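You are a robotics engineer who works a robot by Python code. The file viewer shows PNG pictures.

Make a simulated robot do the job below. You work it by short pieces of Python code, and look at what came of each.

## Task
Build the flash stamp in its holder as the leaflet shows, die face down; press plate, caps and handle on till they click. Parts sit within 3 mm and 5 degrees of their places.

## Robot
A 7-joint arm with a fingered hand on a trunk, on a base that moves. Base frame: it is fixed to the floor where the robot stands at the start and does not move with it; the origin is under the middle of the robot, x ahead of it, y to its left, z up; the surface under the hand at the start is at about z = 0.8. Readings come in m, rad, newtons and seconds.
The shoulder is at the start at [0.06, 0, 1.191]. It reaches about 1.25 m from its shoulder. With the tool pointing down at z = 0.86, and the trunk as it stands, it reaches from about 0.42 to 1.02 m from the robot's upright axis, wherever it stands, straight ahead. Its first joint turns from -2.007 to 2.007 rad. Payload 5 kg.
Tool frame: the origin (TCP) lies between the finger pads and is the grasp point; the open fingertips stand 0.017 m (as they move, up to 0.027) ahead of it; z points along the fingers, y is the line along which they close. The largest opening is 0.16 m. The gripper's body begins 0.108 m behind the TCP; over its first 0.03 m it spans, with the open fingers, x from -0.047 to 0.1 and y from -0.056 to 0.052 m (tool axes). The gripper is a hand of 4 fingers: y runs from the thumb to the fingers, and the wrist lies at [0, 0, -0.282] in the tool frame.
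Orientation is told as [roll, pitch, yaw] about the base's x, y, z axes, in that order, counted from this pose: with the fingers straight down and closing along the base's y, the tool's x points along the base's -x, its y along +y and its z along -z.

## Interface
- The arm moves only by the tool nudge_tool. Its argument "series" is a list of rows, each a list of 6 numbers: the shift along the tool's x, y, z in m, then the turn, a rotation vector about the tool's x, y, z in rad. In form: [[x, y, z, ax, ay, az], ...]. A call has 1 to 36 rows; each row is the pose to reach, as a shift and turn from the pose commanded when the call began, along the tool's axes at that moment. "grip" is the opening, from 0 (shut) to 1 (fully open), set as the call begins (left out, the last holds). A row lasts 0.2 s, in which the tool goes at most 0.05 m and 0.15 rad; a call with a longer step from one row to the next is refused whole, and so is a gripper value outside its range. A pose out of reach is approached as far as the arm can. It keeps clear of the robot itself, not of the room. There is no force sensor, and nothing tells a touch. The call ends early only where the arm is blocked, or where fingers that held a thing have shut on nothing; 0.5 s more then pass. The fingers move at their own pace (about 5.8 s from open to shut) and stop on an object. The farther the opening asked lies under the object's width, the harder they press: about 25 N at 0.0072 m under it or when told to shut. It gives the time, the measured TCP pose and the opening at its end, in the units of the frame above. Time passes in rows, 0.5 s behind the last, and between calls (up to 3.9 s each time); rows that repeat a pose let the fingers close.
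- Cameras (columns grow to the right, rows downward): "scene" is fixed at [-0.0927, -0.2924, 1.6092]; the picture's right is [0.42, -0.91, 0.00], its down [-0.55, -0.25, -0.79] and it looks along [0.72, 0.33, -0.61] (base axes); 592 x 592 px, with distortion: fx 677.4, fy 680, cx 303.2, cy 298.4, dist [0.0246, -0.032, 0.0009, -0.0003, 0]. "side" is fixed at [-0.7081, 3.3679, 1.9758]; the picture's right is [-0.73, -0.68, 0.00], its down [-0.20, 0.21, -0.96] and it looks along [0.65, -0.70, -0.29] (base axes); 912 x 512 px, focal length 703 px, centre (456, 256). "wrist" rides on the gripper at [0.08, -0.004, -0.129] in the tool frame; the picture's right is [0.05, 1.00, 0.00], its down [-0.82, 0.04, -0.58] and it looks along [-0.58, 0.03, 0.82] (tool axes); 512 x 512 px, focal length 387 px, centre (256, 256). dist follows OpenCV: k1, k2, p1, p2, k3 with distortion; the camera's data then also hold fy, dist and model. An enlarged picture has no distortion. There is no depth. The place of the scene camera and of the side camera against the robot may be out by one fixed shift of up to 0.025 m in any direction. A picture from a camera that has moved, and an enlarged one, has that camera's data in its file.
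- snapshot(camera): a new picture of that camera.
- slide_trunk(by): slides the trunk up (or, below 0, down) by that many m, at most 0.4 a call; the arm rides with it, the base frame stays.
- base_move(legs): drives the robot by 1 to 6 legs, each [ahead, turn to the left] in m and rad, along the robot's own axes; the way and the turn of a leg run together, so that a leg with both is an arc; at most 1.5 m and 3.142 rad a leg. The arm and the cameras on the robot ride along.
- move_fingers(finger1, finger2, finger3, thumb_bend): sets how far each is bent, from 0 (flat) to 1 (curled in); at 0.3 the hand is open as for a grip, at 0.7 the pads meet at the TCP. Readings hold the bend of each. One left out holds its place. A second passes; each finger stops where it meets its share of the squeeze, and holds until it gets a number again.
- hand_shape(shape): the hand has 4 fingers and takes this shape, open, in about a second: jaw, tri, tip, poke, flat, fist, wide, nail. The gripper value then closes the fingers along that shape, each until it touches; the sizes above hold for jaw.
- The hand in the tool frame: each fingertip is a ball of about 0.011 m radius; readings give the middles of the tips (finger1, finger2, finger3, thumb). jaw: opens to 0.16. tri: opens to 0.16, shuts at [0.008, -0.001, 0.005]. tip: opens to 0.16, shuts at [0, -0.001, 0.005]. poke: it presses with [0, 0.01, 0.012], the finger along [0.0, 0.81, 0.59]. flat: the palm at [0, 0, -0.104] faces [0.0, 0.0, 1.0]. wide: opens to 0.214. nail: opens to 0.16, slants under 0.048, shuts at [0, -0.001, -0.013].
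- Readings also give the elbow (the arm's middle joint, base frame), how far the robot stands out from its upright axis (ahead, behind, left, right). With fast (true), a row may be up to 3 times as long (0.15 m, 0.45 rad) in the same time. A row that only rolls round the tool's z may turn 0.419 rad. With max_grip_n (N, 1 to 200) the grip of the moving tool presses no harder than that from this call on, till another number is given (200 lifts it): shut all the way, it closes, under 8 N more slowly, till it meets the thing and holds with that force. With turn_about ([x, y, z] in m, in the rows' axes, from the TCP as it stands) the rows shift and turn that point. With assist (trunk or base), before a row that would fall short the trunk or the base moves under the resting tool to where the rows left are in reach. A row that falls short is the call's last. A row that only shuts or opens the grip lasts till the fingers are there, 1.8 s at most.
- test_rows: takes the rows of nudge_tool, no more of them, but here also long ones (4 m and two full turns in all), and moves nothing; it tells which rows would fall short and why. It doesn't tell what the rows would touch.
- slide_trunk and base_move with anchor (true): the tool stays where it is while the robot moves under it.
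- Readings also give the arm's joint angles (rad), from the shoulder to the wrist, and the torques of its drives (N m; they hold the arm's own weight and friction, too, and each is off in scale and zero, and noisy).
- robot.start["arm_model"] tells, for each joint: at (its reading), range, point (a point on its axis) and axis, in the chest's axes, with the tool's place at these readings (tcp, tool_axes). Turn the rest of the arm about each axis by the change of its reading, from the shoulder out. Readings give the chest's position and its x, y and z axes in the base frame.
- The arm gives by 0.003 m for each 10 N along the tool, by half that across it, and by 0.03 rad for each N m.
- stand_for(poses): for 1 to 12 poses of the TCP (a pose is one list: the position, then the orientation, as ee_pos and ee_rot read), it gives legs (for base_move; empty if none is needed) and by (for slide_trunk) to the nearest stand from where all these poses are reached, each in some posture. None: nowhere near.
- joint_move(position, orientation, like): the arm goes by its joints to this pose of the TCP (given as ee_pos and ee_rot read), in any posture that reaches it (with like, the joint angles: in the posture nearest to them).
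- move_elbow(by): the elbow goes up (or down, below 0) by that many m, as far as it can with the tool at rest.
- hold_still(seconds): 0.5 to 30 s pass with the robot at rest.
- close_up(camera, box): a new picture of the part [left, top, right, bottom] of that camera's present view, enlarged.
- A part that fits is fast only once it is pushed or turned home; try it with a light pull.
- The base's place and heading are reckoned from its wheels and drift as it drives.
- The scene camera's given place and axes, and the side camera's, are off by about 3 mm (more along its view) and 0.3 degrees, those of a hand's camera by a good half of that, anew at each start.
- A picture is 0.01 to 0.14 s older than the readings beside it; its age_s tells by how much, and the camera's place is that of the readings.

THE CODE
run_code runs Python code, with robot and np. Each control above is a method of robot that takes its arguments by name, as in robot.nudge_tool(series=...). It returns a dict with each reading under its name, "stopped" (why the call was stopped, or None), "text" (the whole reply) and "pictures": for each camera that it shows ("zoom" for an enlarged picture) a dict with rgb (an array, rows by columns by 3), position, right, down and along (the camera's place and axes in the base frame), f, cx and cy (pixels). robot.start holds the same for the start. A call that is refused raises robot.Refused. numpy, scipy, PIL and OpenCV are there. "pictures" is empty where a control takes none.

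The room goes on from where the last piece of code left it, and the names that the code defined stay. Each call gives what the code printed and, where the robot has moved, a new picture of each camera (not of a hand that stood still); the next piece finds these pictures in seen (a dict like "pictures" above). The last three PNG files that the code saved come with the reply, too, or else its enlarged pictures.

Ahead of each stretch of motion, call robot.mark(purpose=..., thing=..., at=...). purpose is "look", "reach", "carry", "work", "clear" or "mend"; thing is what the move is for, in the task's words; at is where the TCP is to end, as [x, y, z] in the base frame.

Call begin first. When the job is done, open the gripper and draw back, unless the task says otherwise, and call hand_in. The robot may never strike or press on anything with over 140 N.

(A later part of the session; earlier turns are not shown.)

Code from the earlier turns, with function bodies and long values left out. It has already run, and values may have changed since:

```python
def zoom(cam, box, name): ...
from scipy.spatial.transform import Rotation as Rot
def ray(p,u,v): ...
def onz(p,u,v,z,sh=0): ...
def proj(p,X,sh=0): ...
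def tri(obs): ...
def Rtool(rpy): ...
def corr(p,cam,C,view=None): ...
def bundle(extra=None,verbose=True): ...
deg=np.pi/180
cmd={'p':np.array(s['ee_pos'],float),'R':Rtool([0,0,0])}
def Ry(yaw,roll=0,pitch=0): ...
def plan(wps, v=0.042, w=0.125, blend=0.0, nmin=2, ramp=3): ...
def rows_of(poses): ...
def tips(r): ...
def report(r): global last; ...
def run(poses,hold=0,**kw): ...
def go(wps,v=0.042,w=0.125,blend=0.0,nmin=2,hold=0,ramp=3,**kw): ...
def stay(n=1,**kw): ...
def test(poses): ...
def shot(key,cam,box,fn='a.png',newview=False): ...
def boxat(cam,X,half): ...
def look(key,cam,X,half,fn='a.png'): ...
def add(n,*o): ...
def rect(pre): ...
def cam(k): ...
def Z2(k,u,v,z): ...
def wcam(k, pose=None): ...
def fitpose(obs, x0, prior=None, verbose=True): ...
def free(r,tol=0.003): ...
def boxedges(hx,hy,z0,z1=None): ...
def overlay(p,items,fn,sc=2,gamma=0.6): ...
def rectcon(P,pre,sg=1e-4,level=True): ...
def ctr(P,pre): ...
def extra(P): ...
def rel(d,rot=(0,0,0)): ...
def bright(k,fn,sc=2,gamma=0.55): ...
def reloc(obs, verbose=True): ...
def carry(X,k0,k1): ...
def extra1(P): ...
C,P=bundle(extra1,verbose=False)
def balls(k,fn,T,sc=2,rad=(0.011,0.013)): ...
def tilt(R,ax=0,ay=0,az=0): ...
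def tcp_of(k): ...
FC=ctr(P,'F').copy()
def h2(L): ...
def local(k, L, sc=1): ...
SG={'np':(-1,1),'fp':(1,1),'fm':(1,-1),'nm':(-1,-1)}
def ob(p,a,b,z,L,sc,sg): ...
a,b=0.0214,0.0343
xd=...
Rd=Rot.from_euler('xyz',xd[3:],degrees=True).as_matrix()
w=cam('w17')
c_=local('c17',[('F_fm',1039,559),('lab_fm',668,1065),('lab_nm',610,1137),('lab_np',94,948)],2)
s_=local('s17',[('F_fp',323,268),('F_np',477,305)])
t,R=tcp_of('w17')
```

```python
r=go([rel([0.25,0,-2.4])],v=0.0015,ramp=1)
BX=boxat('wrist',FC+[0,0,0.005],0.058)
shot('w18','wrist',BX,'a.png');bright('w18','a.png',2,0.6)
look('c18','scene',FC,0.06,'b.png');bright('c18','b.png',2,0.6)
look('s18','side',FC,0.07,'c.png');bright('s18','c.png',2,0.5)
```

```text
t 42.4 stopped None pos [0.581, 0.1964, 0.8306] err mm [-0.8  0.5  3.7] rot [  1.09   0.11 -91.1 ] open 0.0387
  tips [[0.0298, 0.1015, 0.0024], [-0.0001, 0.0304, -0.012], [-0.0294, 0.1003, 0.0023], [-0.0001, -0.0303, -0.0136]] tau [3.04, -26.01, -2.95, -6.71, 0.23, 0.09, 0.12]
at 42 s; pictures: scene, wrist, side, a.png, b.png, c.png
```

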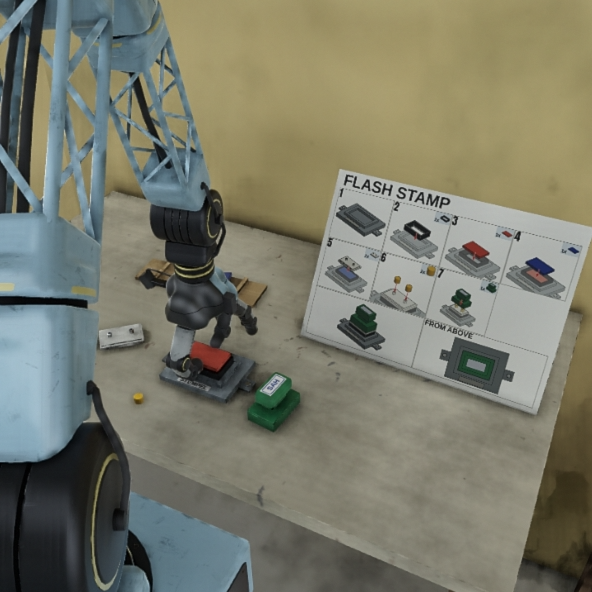

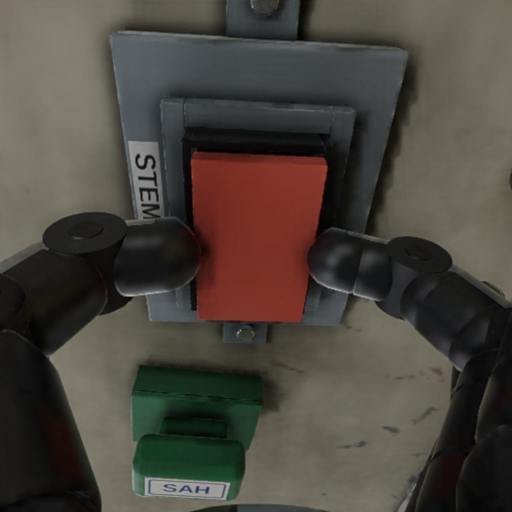

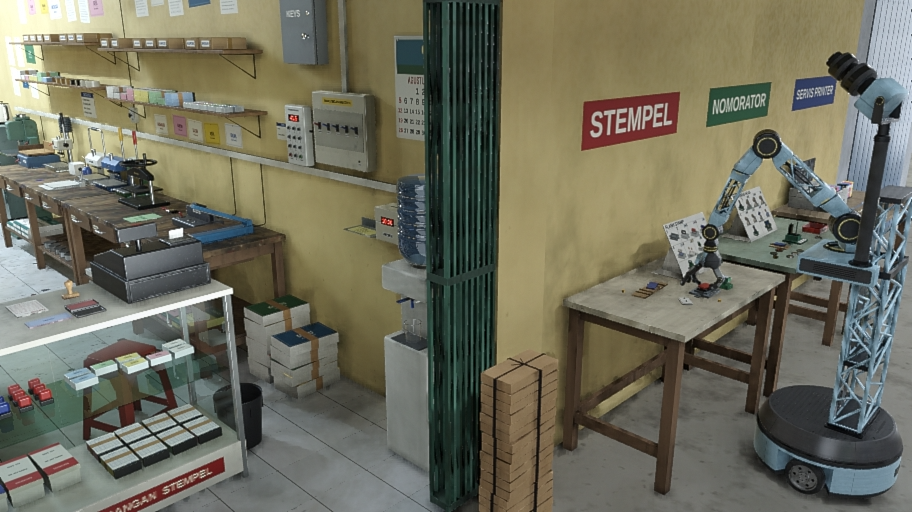

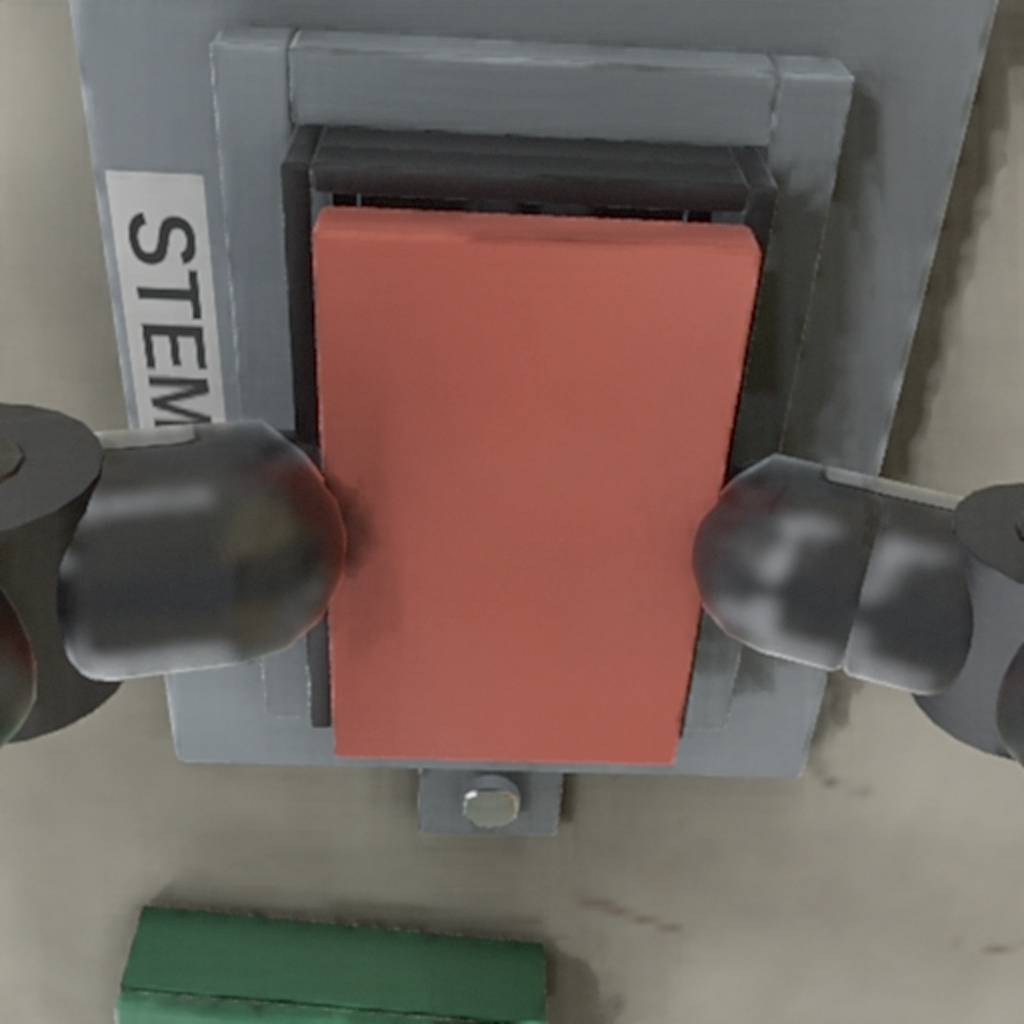

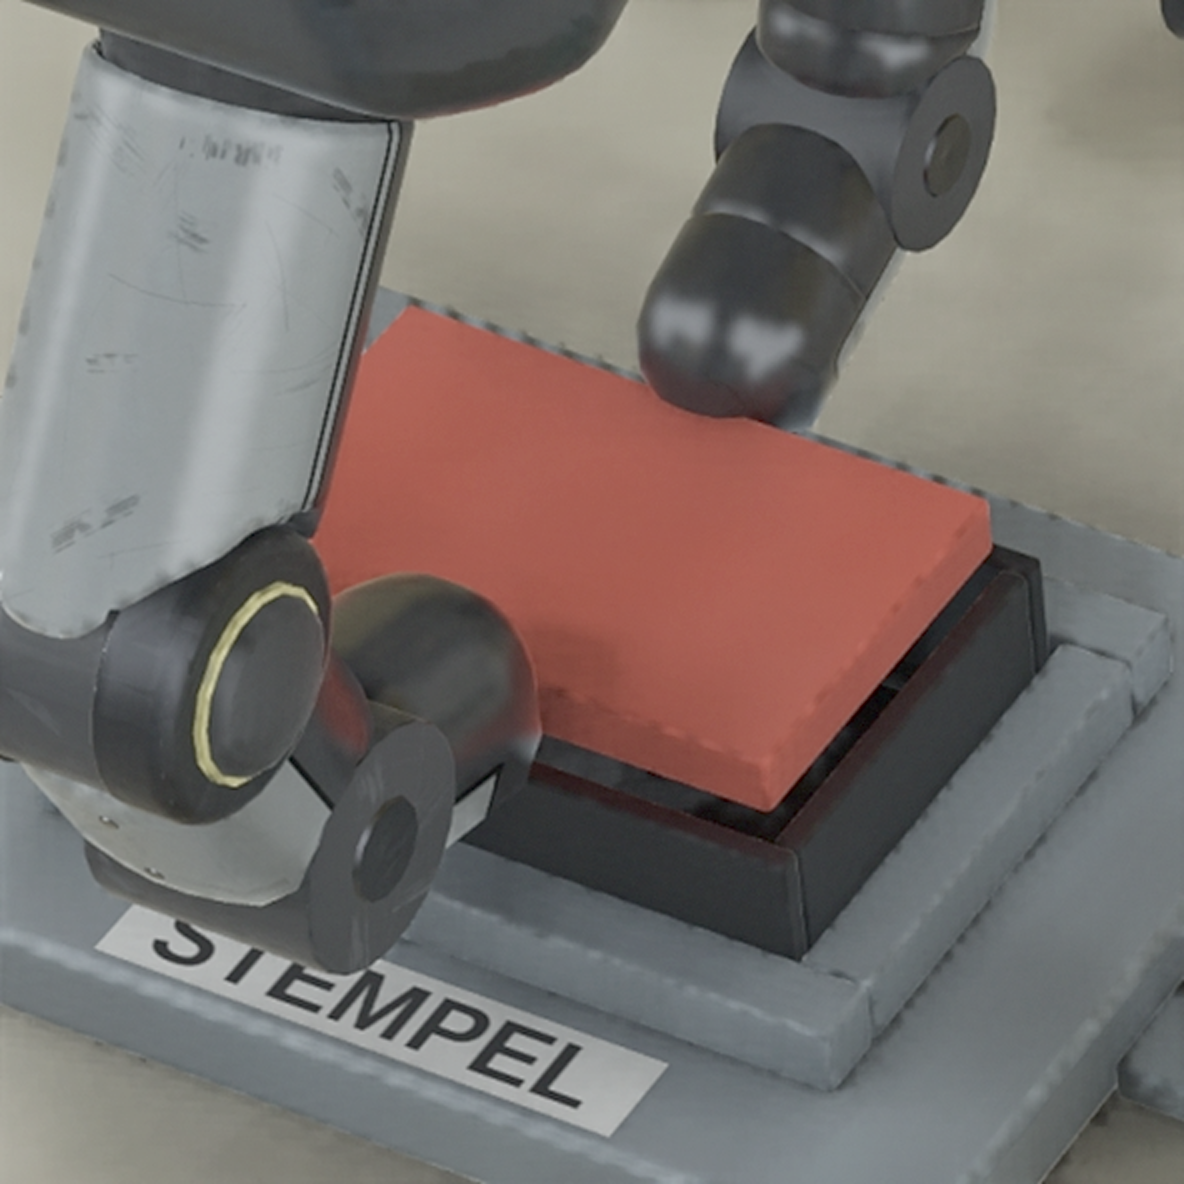

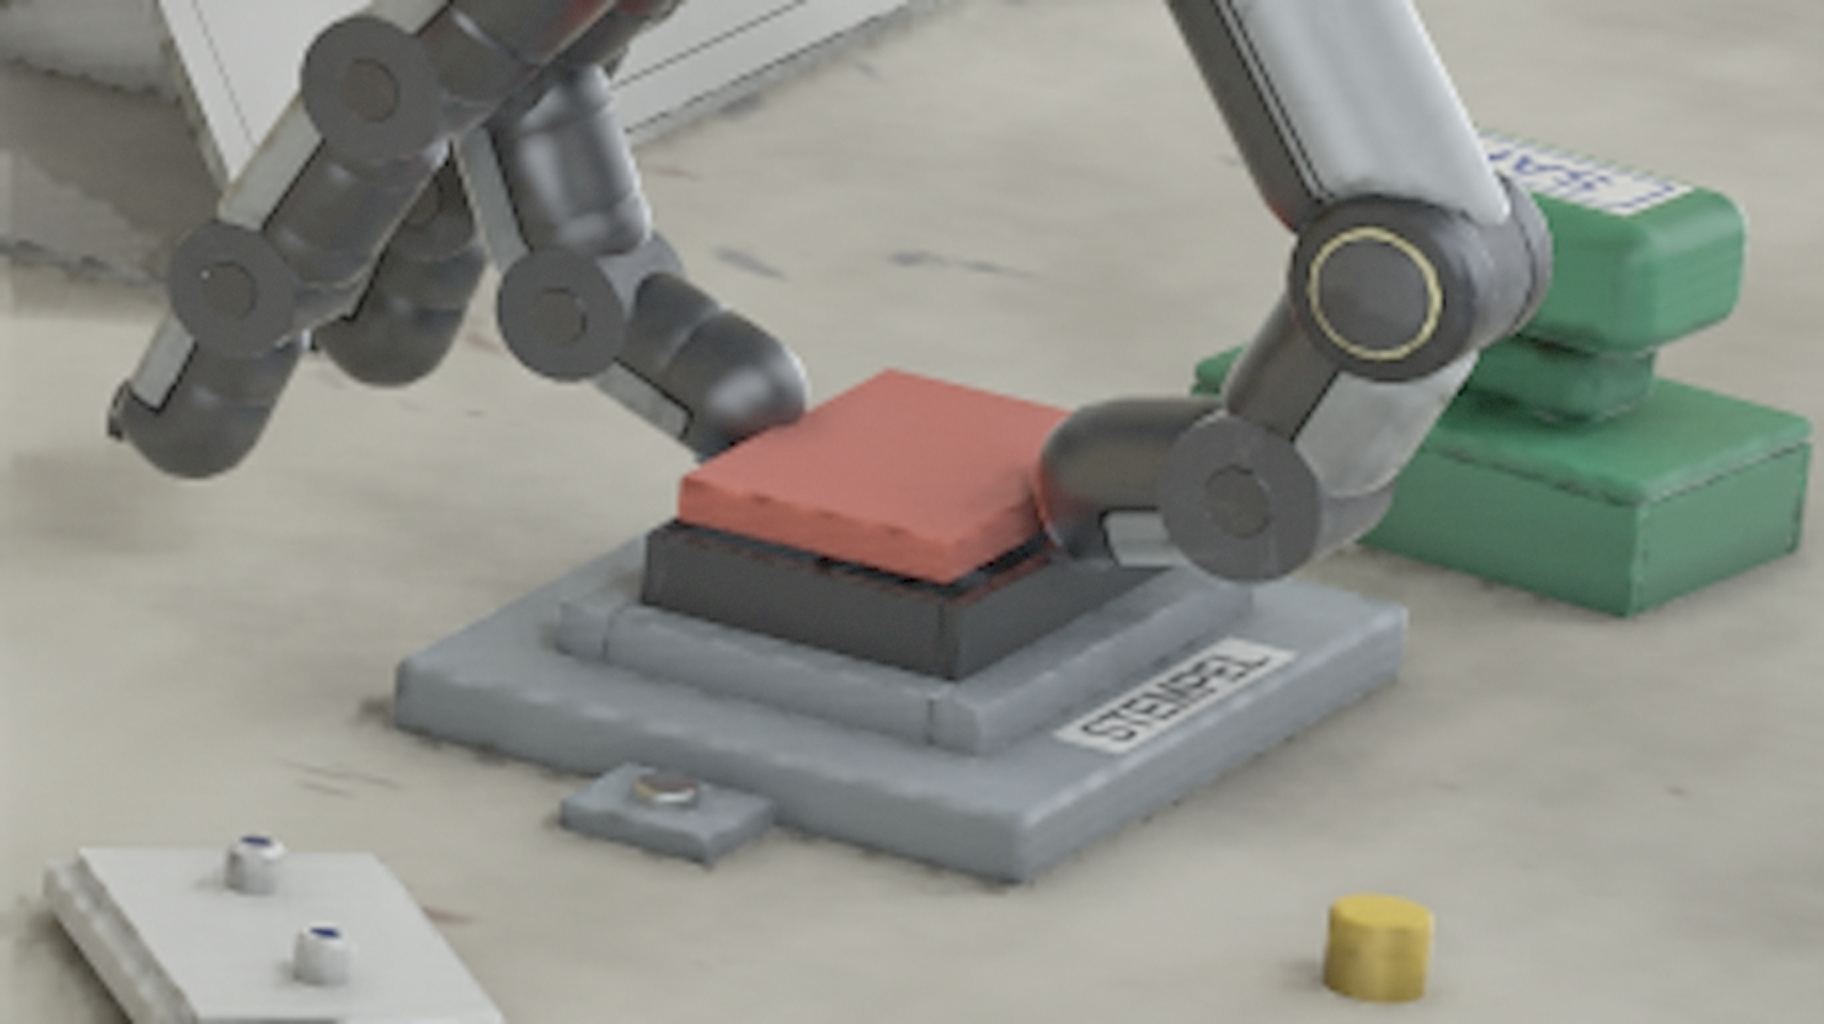

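```python
def about(off,d,rot):
    # turn about the point TCP+off (base axes, mm), then shift by d (mm)
    Q=Rot.from_rotvec(np.array(rot)*deg).as_matrix();o=np.array(off)/1000
    return (cmd['p']+o-Q@o+np.array(d)/1000,Q@cmd['R'])
r=go([rel([0,0,3.6]),about([0,0,7.1],[0,0.3,4.3],[-9*np.cos(1.2*deg),9*np.sin(1.2*deg),0])],v=0.003,w=0.035,ramp=2)
shot('w19','wrist',BX,'a.png');bright('w19','a.png',2,0.6)
look('c19','scene',FC,0.06,'b.png');bright('c19','b.png',2,0.6)
look('s19','side',FC,0.07,'c.png');bright('s19','c.png',1,0.5)
```

```text
t 44.4 stopped None pos [0.5814, 0.1953, 0.8318] err mm [-0.3  0.2  0.5] rot [  1.49  -8.94 -91.27] open 0.0384
  tips [[0.0298, 0.1015, 0.0024], [-0.0001, 0.0304, -0.012], [-0.0294, 0.1003, 0.0023], [-0.0001, -0.0303, -0.0136]] tau [0.97, -28.58, -5.3, -7.72, 0.3, 0.38, 0.19]
at 44 s; pictures: scene, wrist, side, a.png, b.png, c.png
```

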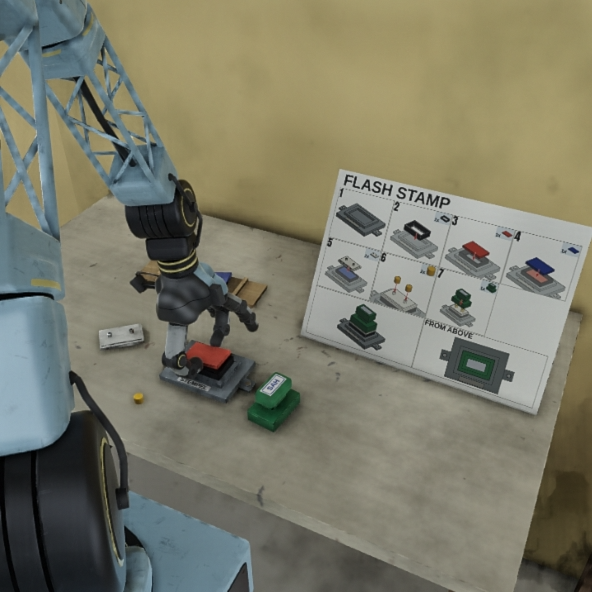

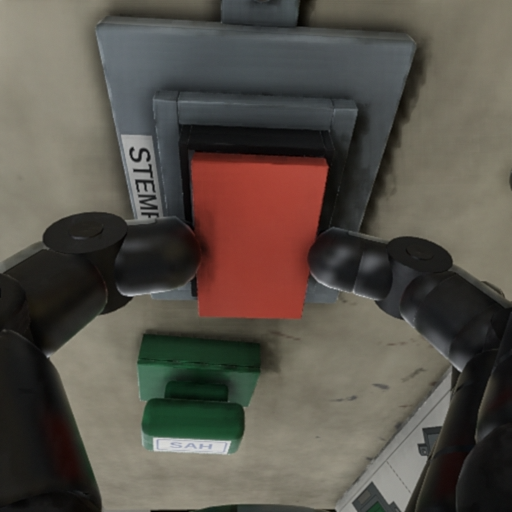

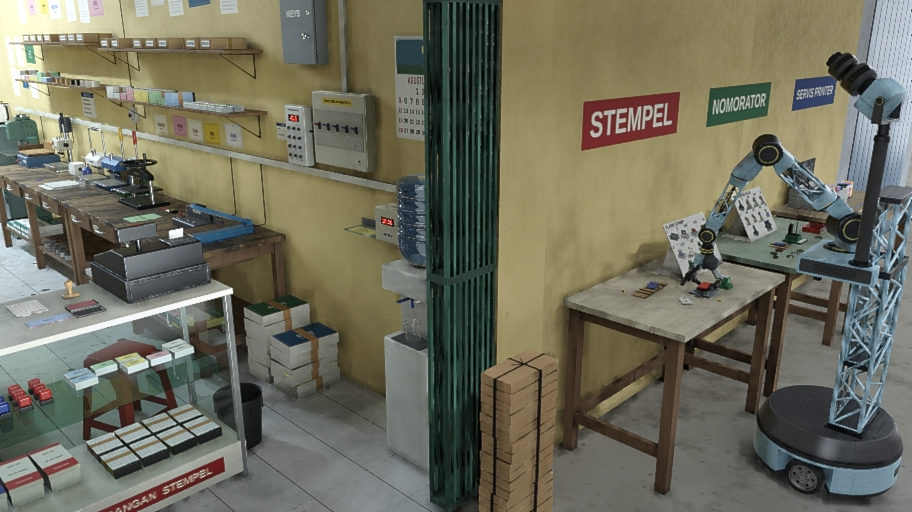

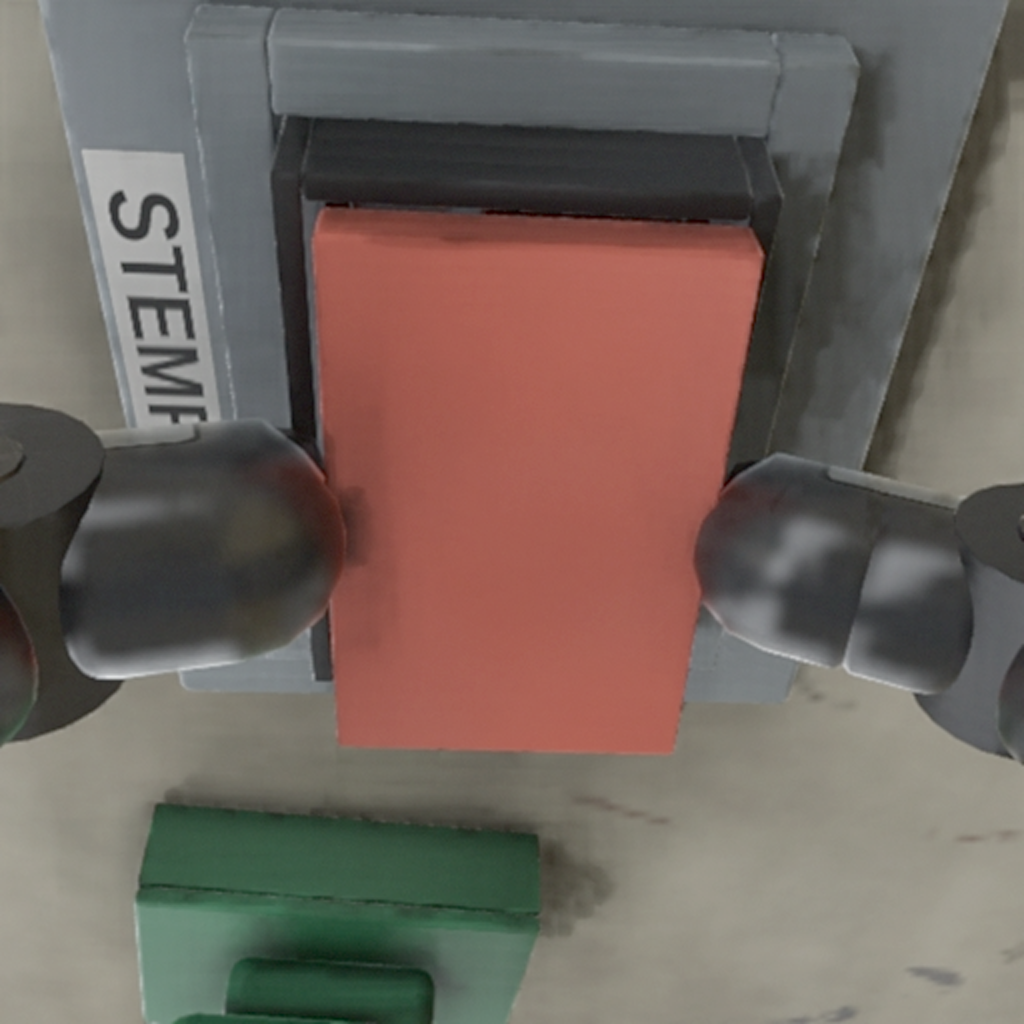

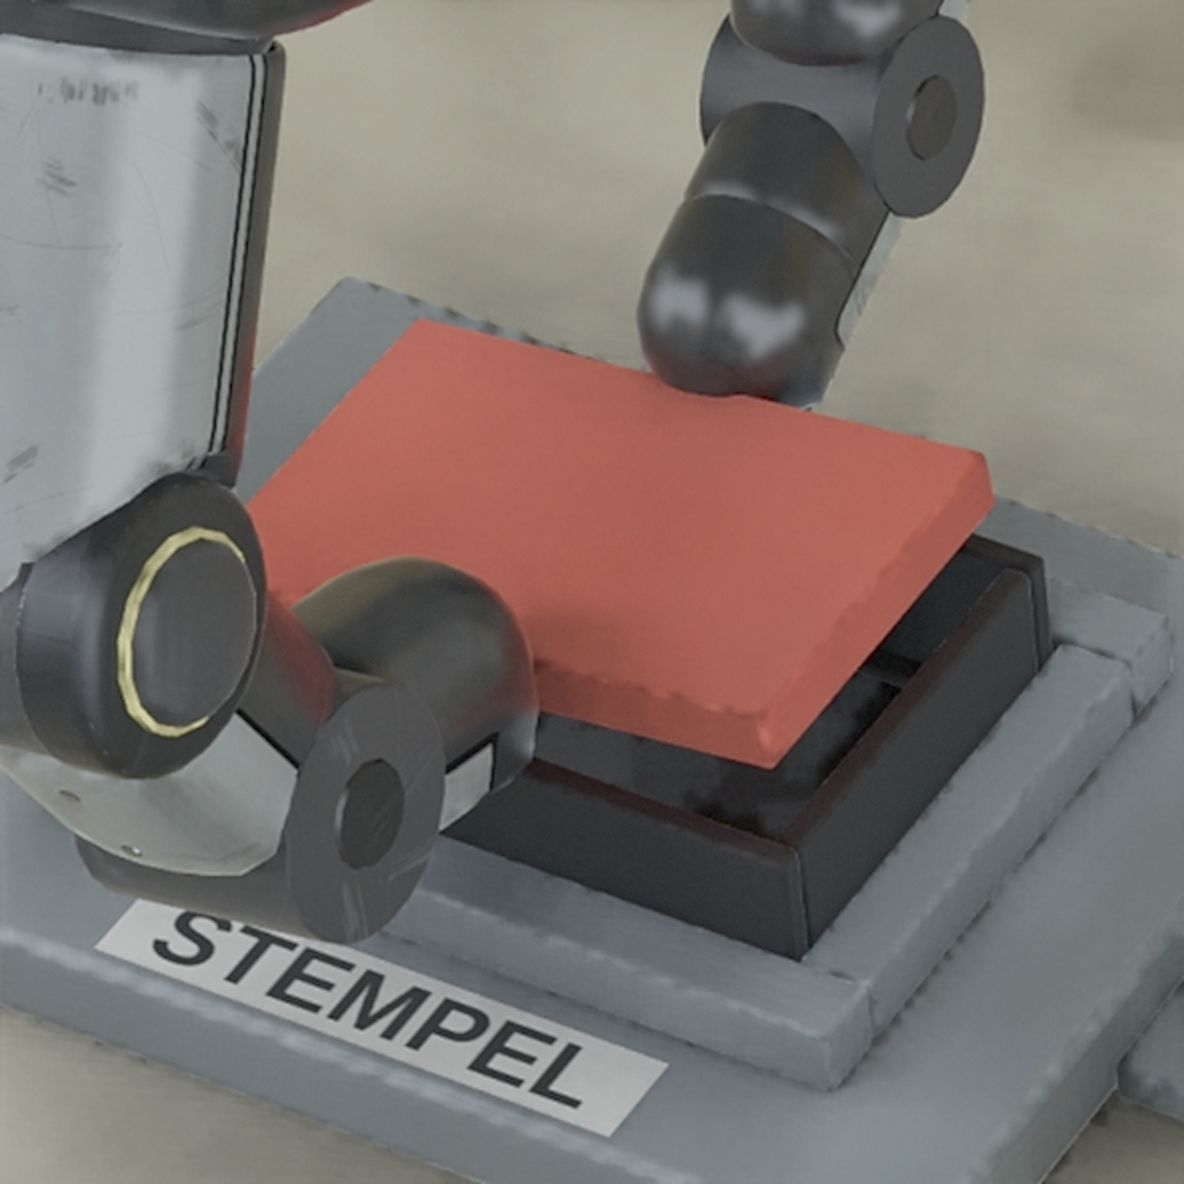

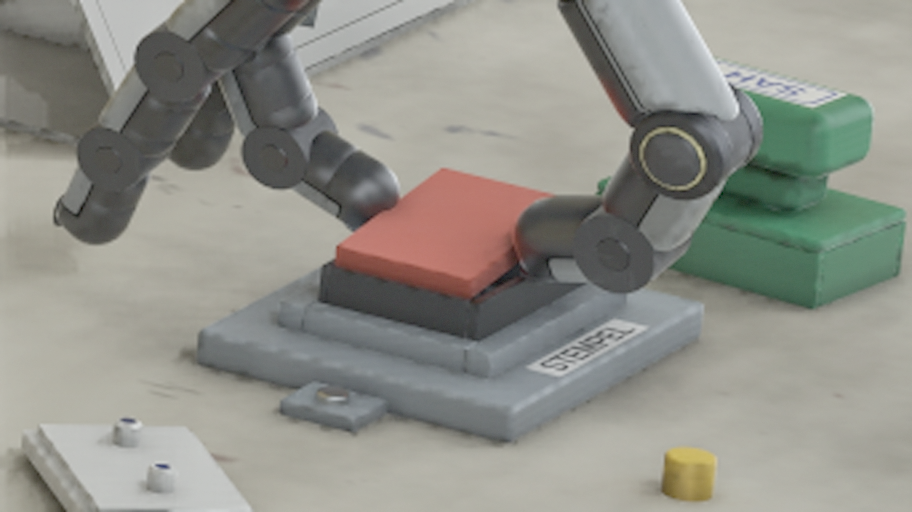

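```python
reloc(h2([('w19','lab_np',82,149),('w19','lab_fp',184,153),('w19','in_np',274,112),('w19','in_fp',767,137),('w19','rim_fp',860,66),('w19','F_np',272,176),('w19','F_fp',783,200),('w19','F_nm',315,680),('w19','hdb_np',157,804)]))
w=cam('w19');c_=local('c19',[('lab_fm',668,1065),('lab_nm',610,1137),('lab_np',94,948)],2);s_=local('s19',[('F_fp',322,268),('F_np',476,305)])
xd3=fitpose(ob(w,a,b,0,[('np',313,237),('fp',764,257),('fm',674,753),('nm',338,745)],2,1.5e-4)+ob(w,a,b,-.006,[('np',320,207),('fp',751,227)],2,2e-4)
 +ob(c_,a,b,0,[('fp',417,320),('fm',985,455),('nm',764,720)],2,3e-4)+ob(c_,a,b,-.006,[('nm',774,770),('fm',996,500)],2,3e-4)
 +ob(s_,a,b,0,[('fp',336,248),('np',470,281),('fm',443,168)],1,5e-4),[*FC[:2],0.843,0,0,-1.2])
def corners(x,a,b,z): 
    R=Rot.from_euler('xyz',x[3:],degrees=True).as_matrix();return {n:(x[:3]+R@[sx*a,sy*b,z]) for n,(sx,sy) in SG.items()}
print(corners(xd3,a,b,-.006));print(corners(xd3,a,b,0))
print('inner',Z2('w19',301/2,199/2,FC[2]-0.0002),Z2('w19',750/2,221/2,FC[2]-0.0003))
print('inner scene',onz(c_,779/2,840/2,FC[2]),onz(c_,1003/2,568/2,FC[2]),onz(c_,1043/2,557/2,FC[2]),P['F_fm'])
```

```text
reloc [ 0.0007  0.0004 -0.001   0.0001 -0.0002 -0.0018] [ 1.3  0.4  0.8  0.4  1.7  2.5  0.3  0.1  0.6 -0.8 -2.6 -0.9 -3.1 -3.2
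 -0.2  2.4 -1.8 -0.7]
c19 px off [[-1.0, 0.2], [0.0, -0.1], [-0.4, 0.1]]
s19 px off [[-2.5, 0.7], [-5.0, -0.1]]
pose [ 0.5811  0.197   0.8416 -7.0125 -0.5019 -1.2816] sd [0.0001 0.0001 0.0001 0.1781 0.2593 0.1102] res [ 0.1 -0.5 -1.4 -1.  -0.4  0.3  1.   0.   0.1  2.   0.5  1.5  0.1  0.1
  0.  -0.  -1.5  1.1 -1.  -0.1 -0.2  0.4 -1.6 -0.6 -0.8  0.2 -1.9 -0.2]
{'np': array([0.5606, 0.2308, 0.8313]), 'fp': array([0.6034, 0.2299, 0.8317]), 'fm': array([0.6018, 0.1618, 0.84  ]), 'nm': array([0.559 , 0.1627, 0.8397])}
{'np': array([0.5605, 0.2316, 0.8372]), 'fp': array([0.6033, 0.2306, 0.8376]), 'fm': array([0.6017, 0.1625, 0.846 ]), 'nm': array([0.559 , 0.1635, 0.8456])}
inner [0.5589 0.2323 0.8316] [0.6031 0.2308 0.8315]
inner scene [0.5576 0.1617 0.8318] [0.6011 0.1611 0.8318] [0.6042 0.1583 0.8318] [0.6036 0.1583 0.832 ]
at 44 s; pictures: none, as the robot has not moved
```

```python
r=go([rel([-1.0,0.1,0.3]),about([0,1.0,7.1],[-1.0,0.2,-0.2],[-2.5,0.05,0])],v=0.0008,w=0.02,ramp=1)
shot('w20','wrist',BX,'a.png');bright('w20','a.png',2,0.6)
look('c20','scene',FC,0.06,'b.png');bright('c20','b.png',2,0.6)
look('s20','side',FC,0.07,'c.png');bright('s20','c.png',1,0.5)
```

```text
t 45.6 stopped None pos [0.5797, 0.1932, 0.831] err mm [-1.  -1.8 -0.1] rot [  1.49 -11.63 -91.56] open 0.0384
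  tips [[0.0298, 0.1015, 0.0024], [-0.0001, 0.0304, -0.012], [-0.0294, 0.1003, 0.0023], [-0.0001, -0.0303, -0.0136]] tau [0.94, -28.96, -5.72, -8.09, 0.25, 0.39, 0.23]
at 46 s; pictures: scene, wrist, side, a.png, b.png, c.png
```

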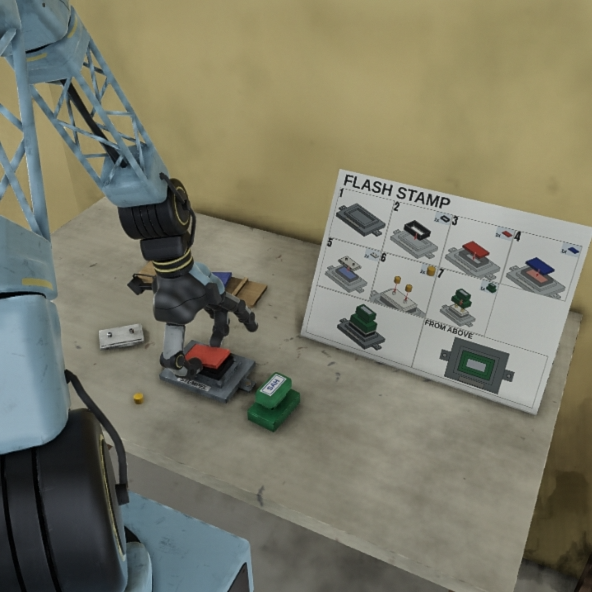

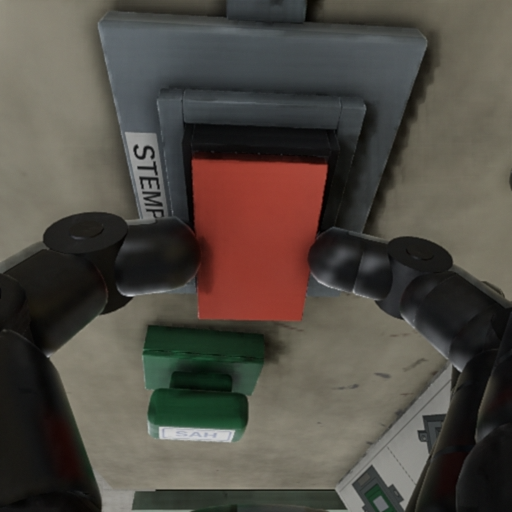

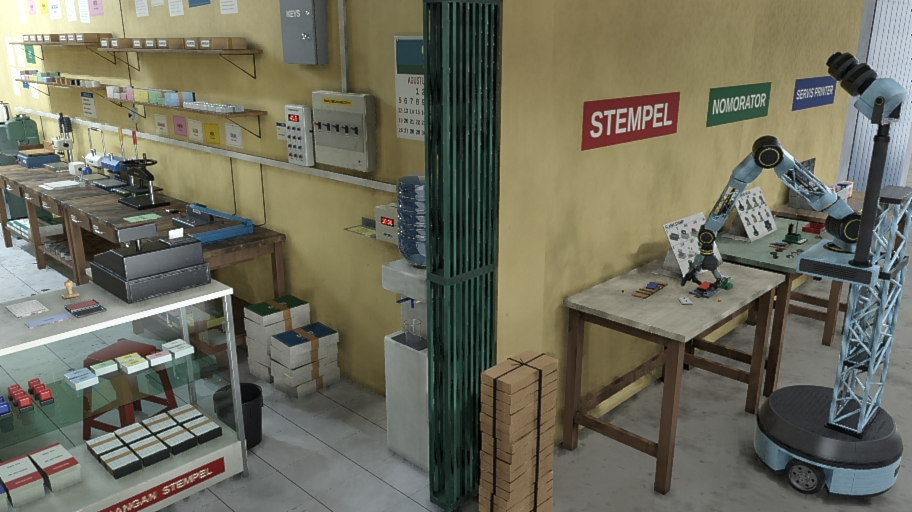

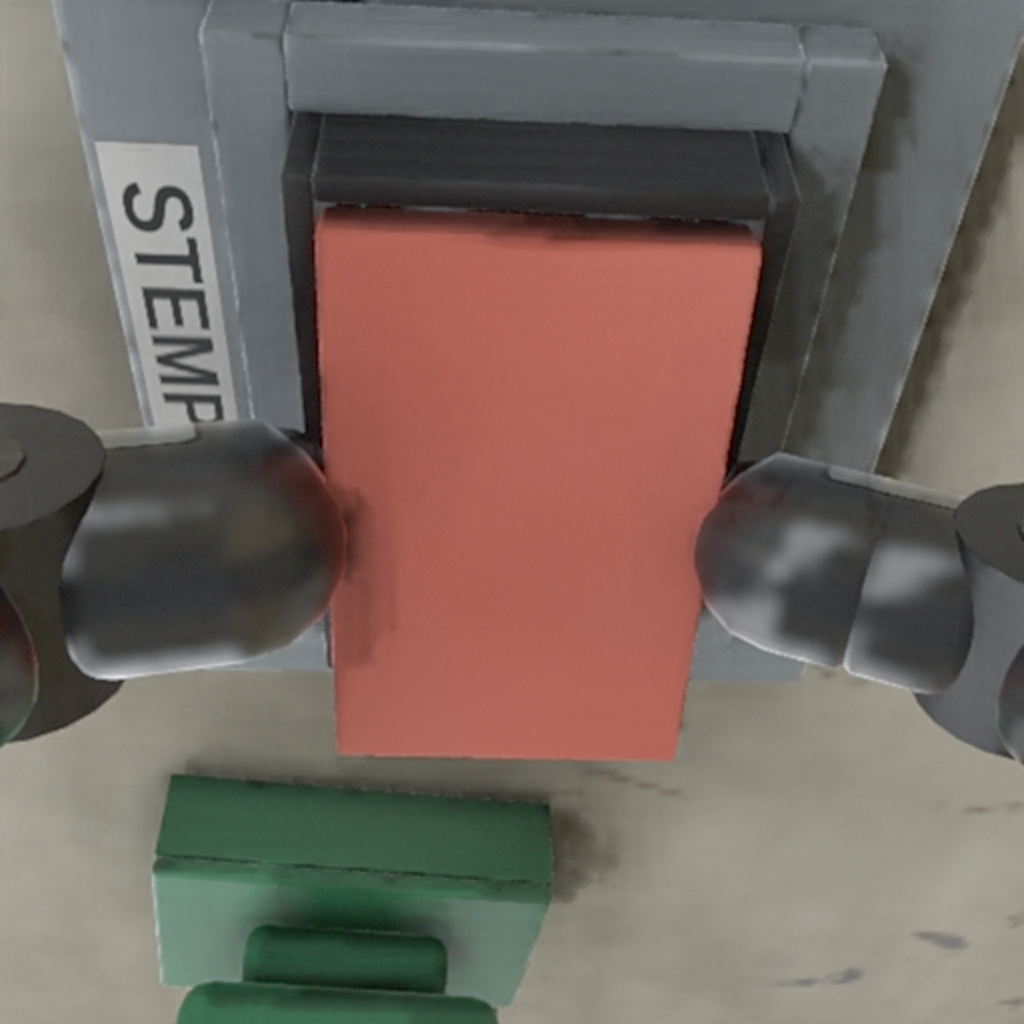

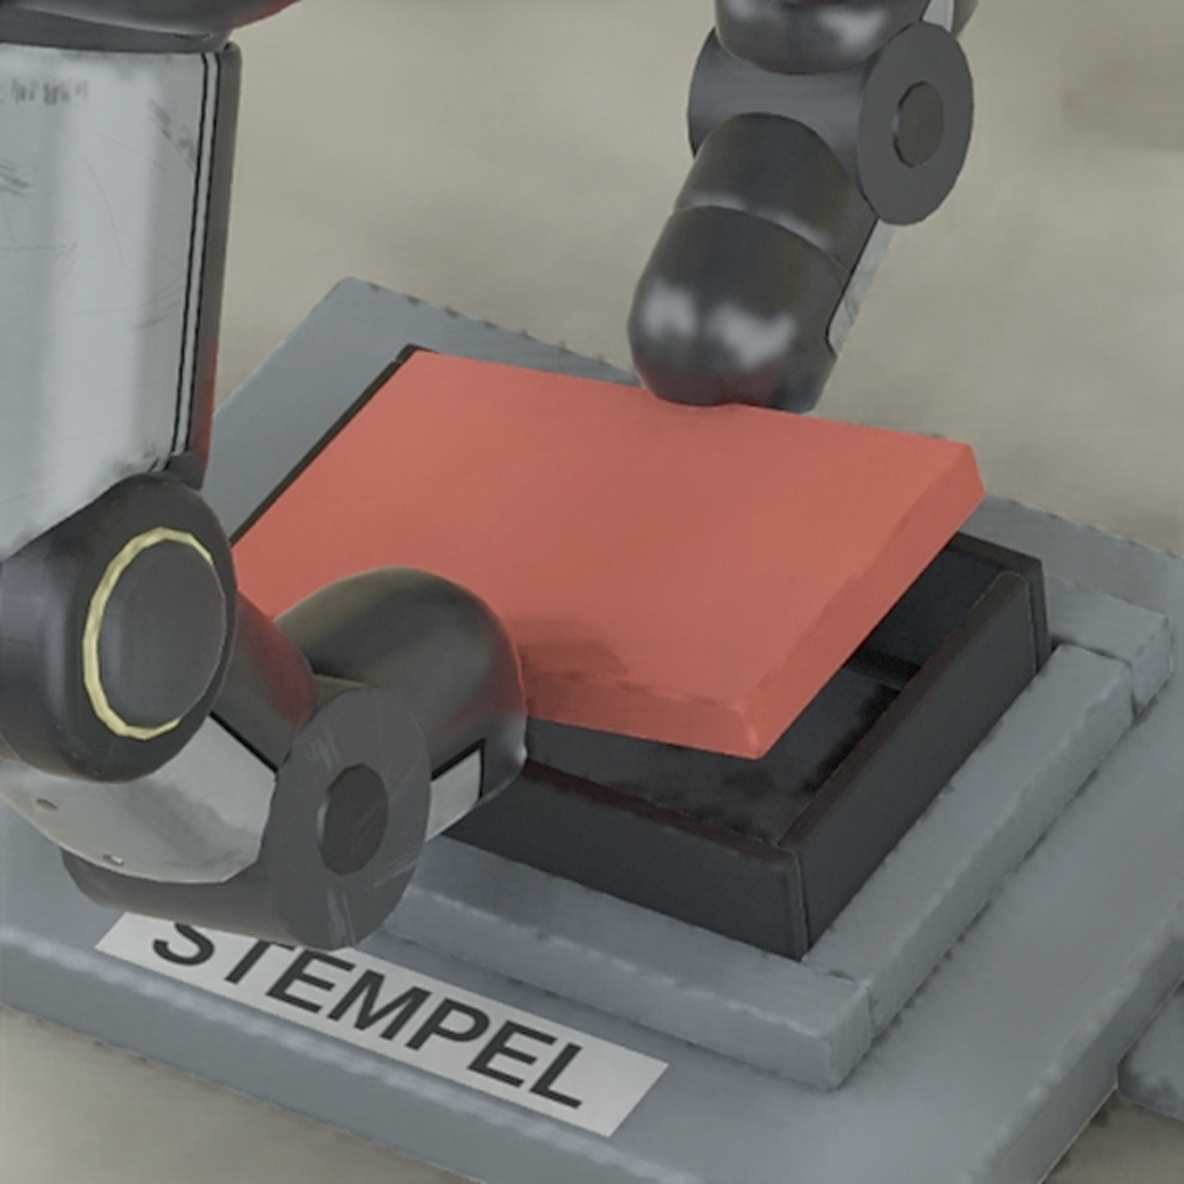

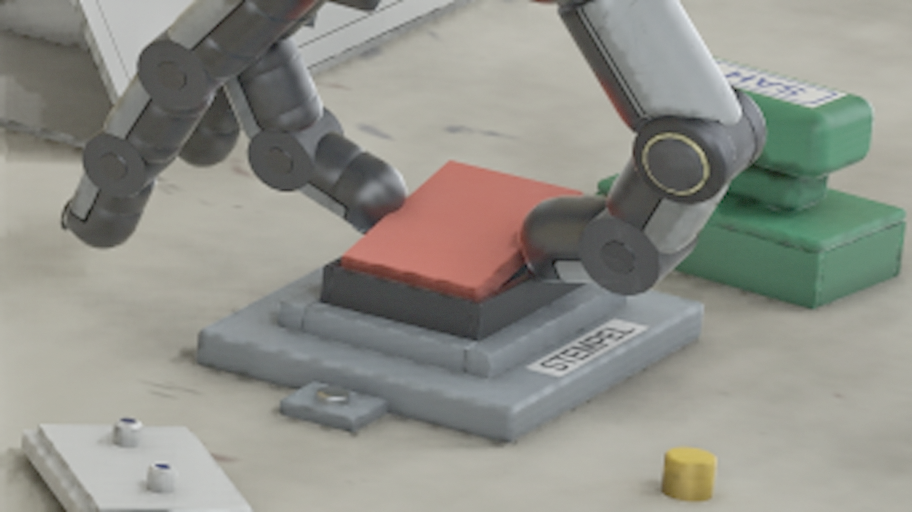

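```python
reloc(h2([('w20','lab_np',94,141),('w20','lab_fp',198,145),('w20','in_np',290,109),('w20','in_fp',789,134),('w20','rim_fp',888,65),('w20','hdb_np',172,774)]))
w=cam('w20');c_=local('c20',[('lab_fm',668,1065),('lab_nm',610,1137),('lab_np',94,948)],2);s_=local('s20',[('F_fp',323,268),('F_np',477,305)])
xd4=fitpose(ob(w,a,b,0,[('np',314,236),('fp',763,256),('fm',675,761),('nm',337,753)],2,1.5e-4)+ob(w,a,b,-.006,[('np',322,207),('fp',751,227)],2,3e-4)
 +ob(c_,a,b,0,[('fp',414,351),('fm',971,446),('nm',747,709)],2,3e-4)+ob(c_,a,b,-.006,[('nm',760,760),('fm',987,492)],2,3e-4)
 +ob(s_,a,b,0,[('fp',341,260),('np',477,293),('fm',451,160)],1,5e-4),[*FC[:2],0.843,0,0,-1.2])
print(corners(xd4,a,b,-.006));print(corners(xd4,a,b,0))
print('inner',Z2('w20',312/2,200/2,FC[2]-0.0002),Z2('w20',767/2,222/2,FC[2]-0.0003),'outer nm',Z2('w20',327/2,665/2,FC[2]+0.0003))
print('inner scene',onz(c_,778/2,842/2,FC[2]),onz(c_,1002/2,570/2,FC[2]),onz(c_,1042/2,558/2,FC[2]),onz(c_,409/2,344/2,FC[2]),P['F_fm'],P['F_fp'],P['F_nm'])
```

```text
reloc [ 0.0015 -0.0002 -0.0006  0.0002  0.0006 -0.0009] [ 0.7  0.3 -0.2  0.4  0.6  1.8  0.5 -0.4 -0.4 -2.3 -1.6 -0.3]
c20 px off [[-1.0, 0.2], [0.0, -0.1], [-0.4, 0.1]]
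s20 px off [[-1.5, 0.7], [-4.0, -0.1]]
pose [  0.5794   0.1967   0.8419 -11.3907  -0.2182  -1.5133] sd [0.0001 0.0001 0.0001 0.1859 0.2604 0.123 ] res [-0.  -1.7 -1.3 -2.  -0.6  0.7  0.3  0.3 -0.3  1.1 -0.1  0.8  1.4 -0.4
  1.1 -0.1 -0.3  1.1  0.4  0.   0.4  0.3 -0.5 -3.  -1.  -2.5 -2.   0.2]
{'np': array([0.5589, 0.2297, 0.8292]), 'fp': array([0.6017, 0.2285, 0.8294]), 'fm': array([0.5998, 0.1613, 0.8429]), 'nm': array([0.5571, 0.1624, 0.8428])}
{'np': array([0.5589, 0.2308, 0.8351]), 'fp': array([0.6017, 0.2297, 0.8353]), 'fm': array([0.5998, 0.1625, 0.8488]), 'nm': array([0.5571, 0.1636, 0.8486])}
inner [0.5585 0.2323 0.8316] [0.6026 0.2308 0.8315] outer nm [0.5539 0.1604 0.8321]
inner scene [0.5574 0.1617 0.8318] [0.6008 0.1611 0.8318] [0.604  0.1583 0.8318] [0.6053 0.2334 0.8318] [0.6036 0.1583 0.832 ] [0.6052 0.2338 0.8314] [0.5542 0.1594 0.8322]
at 46 s; pictures: none, as the robot has not moved
```

```python
r=run([rel([0.45,0.7,-0.3],[0,0,0.25])])
shot('w21','wrist',BX,'a.png');bright('w21','a.png',2,0.6)
look('c21','scene',FC,0.06,'b.png');bright('c21','b.png',2,0.6)
```

```text
t 46.1 stopped None pos [0.5793, 0.1959, 0.8319] err mm [-1.9  0.2  1.1] rot [  1.2  -11.57 -90.87] open 0.0384
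  tips [[0.0298, 0.1015, 0.0024], [-0.0001, 0.0304, -0.012], [-0.0294, 0.1003, 0.0023], [-0.0001, -0.0303, -0.0136]] tau [1.39, -28.5, -5.05, -7.84, 0.24, 0.32, 0.15]
at 46 s; pictures: scene, wrist, side, a.png, b.png
```

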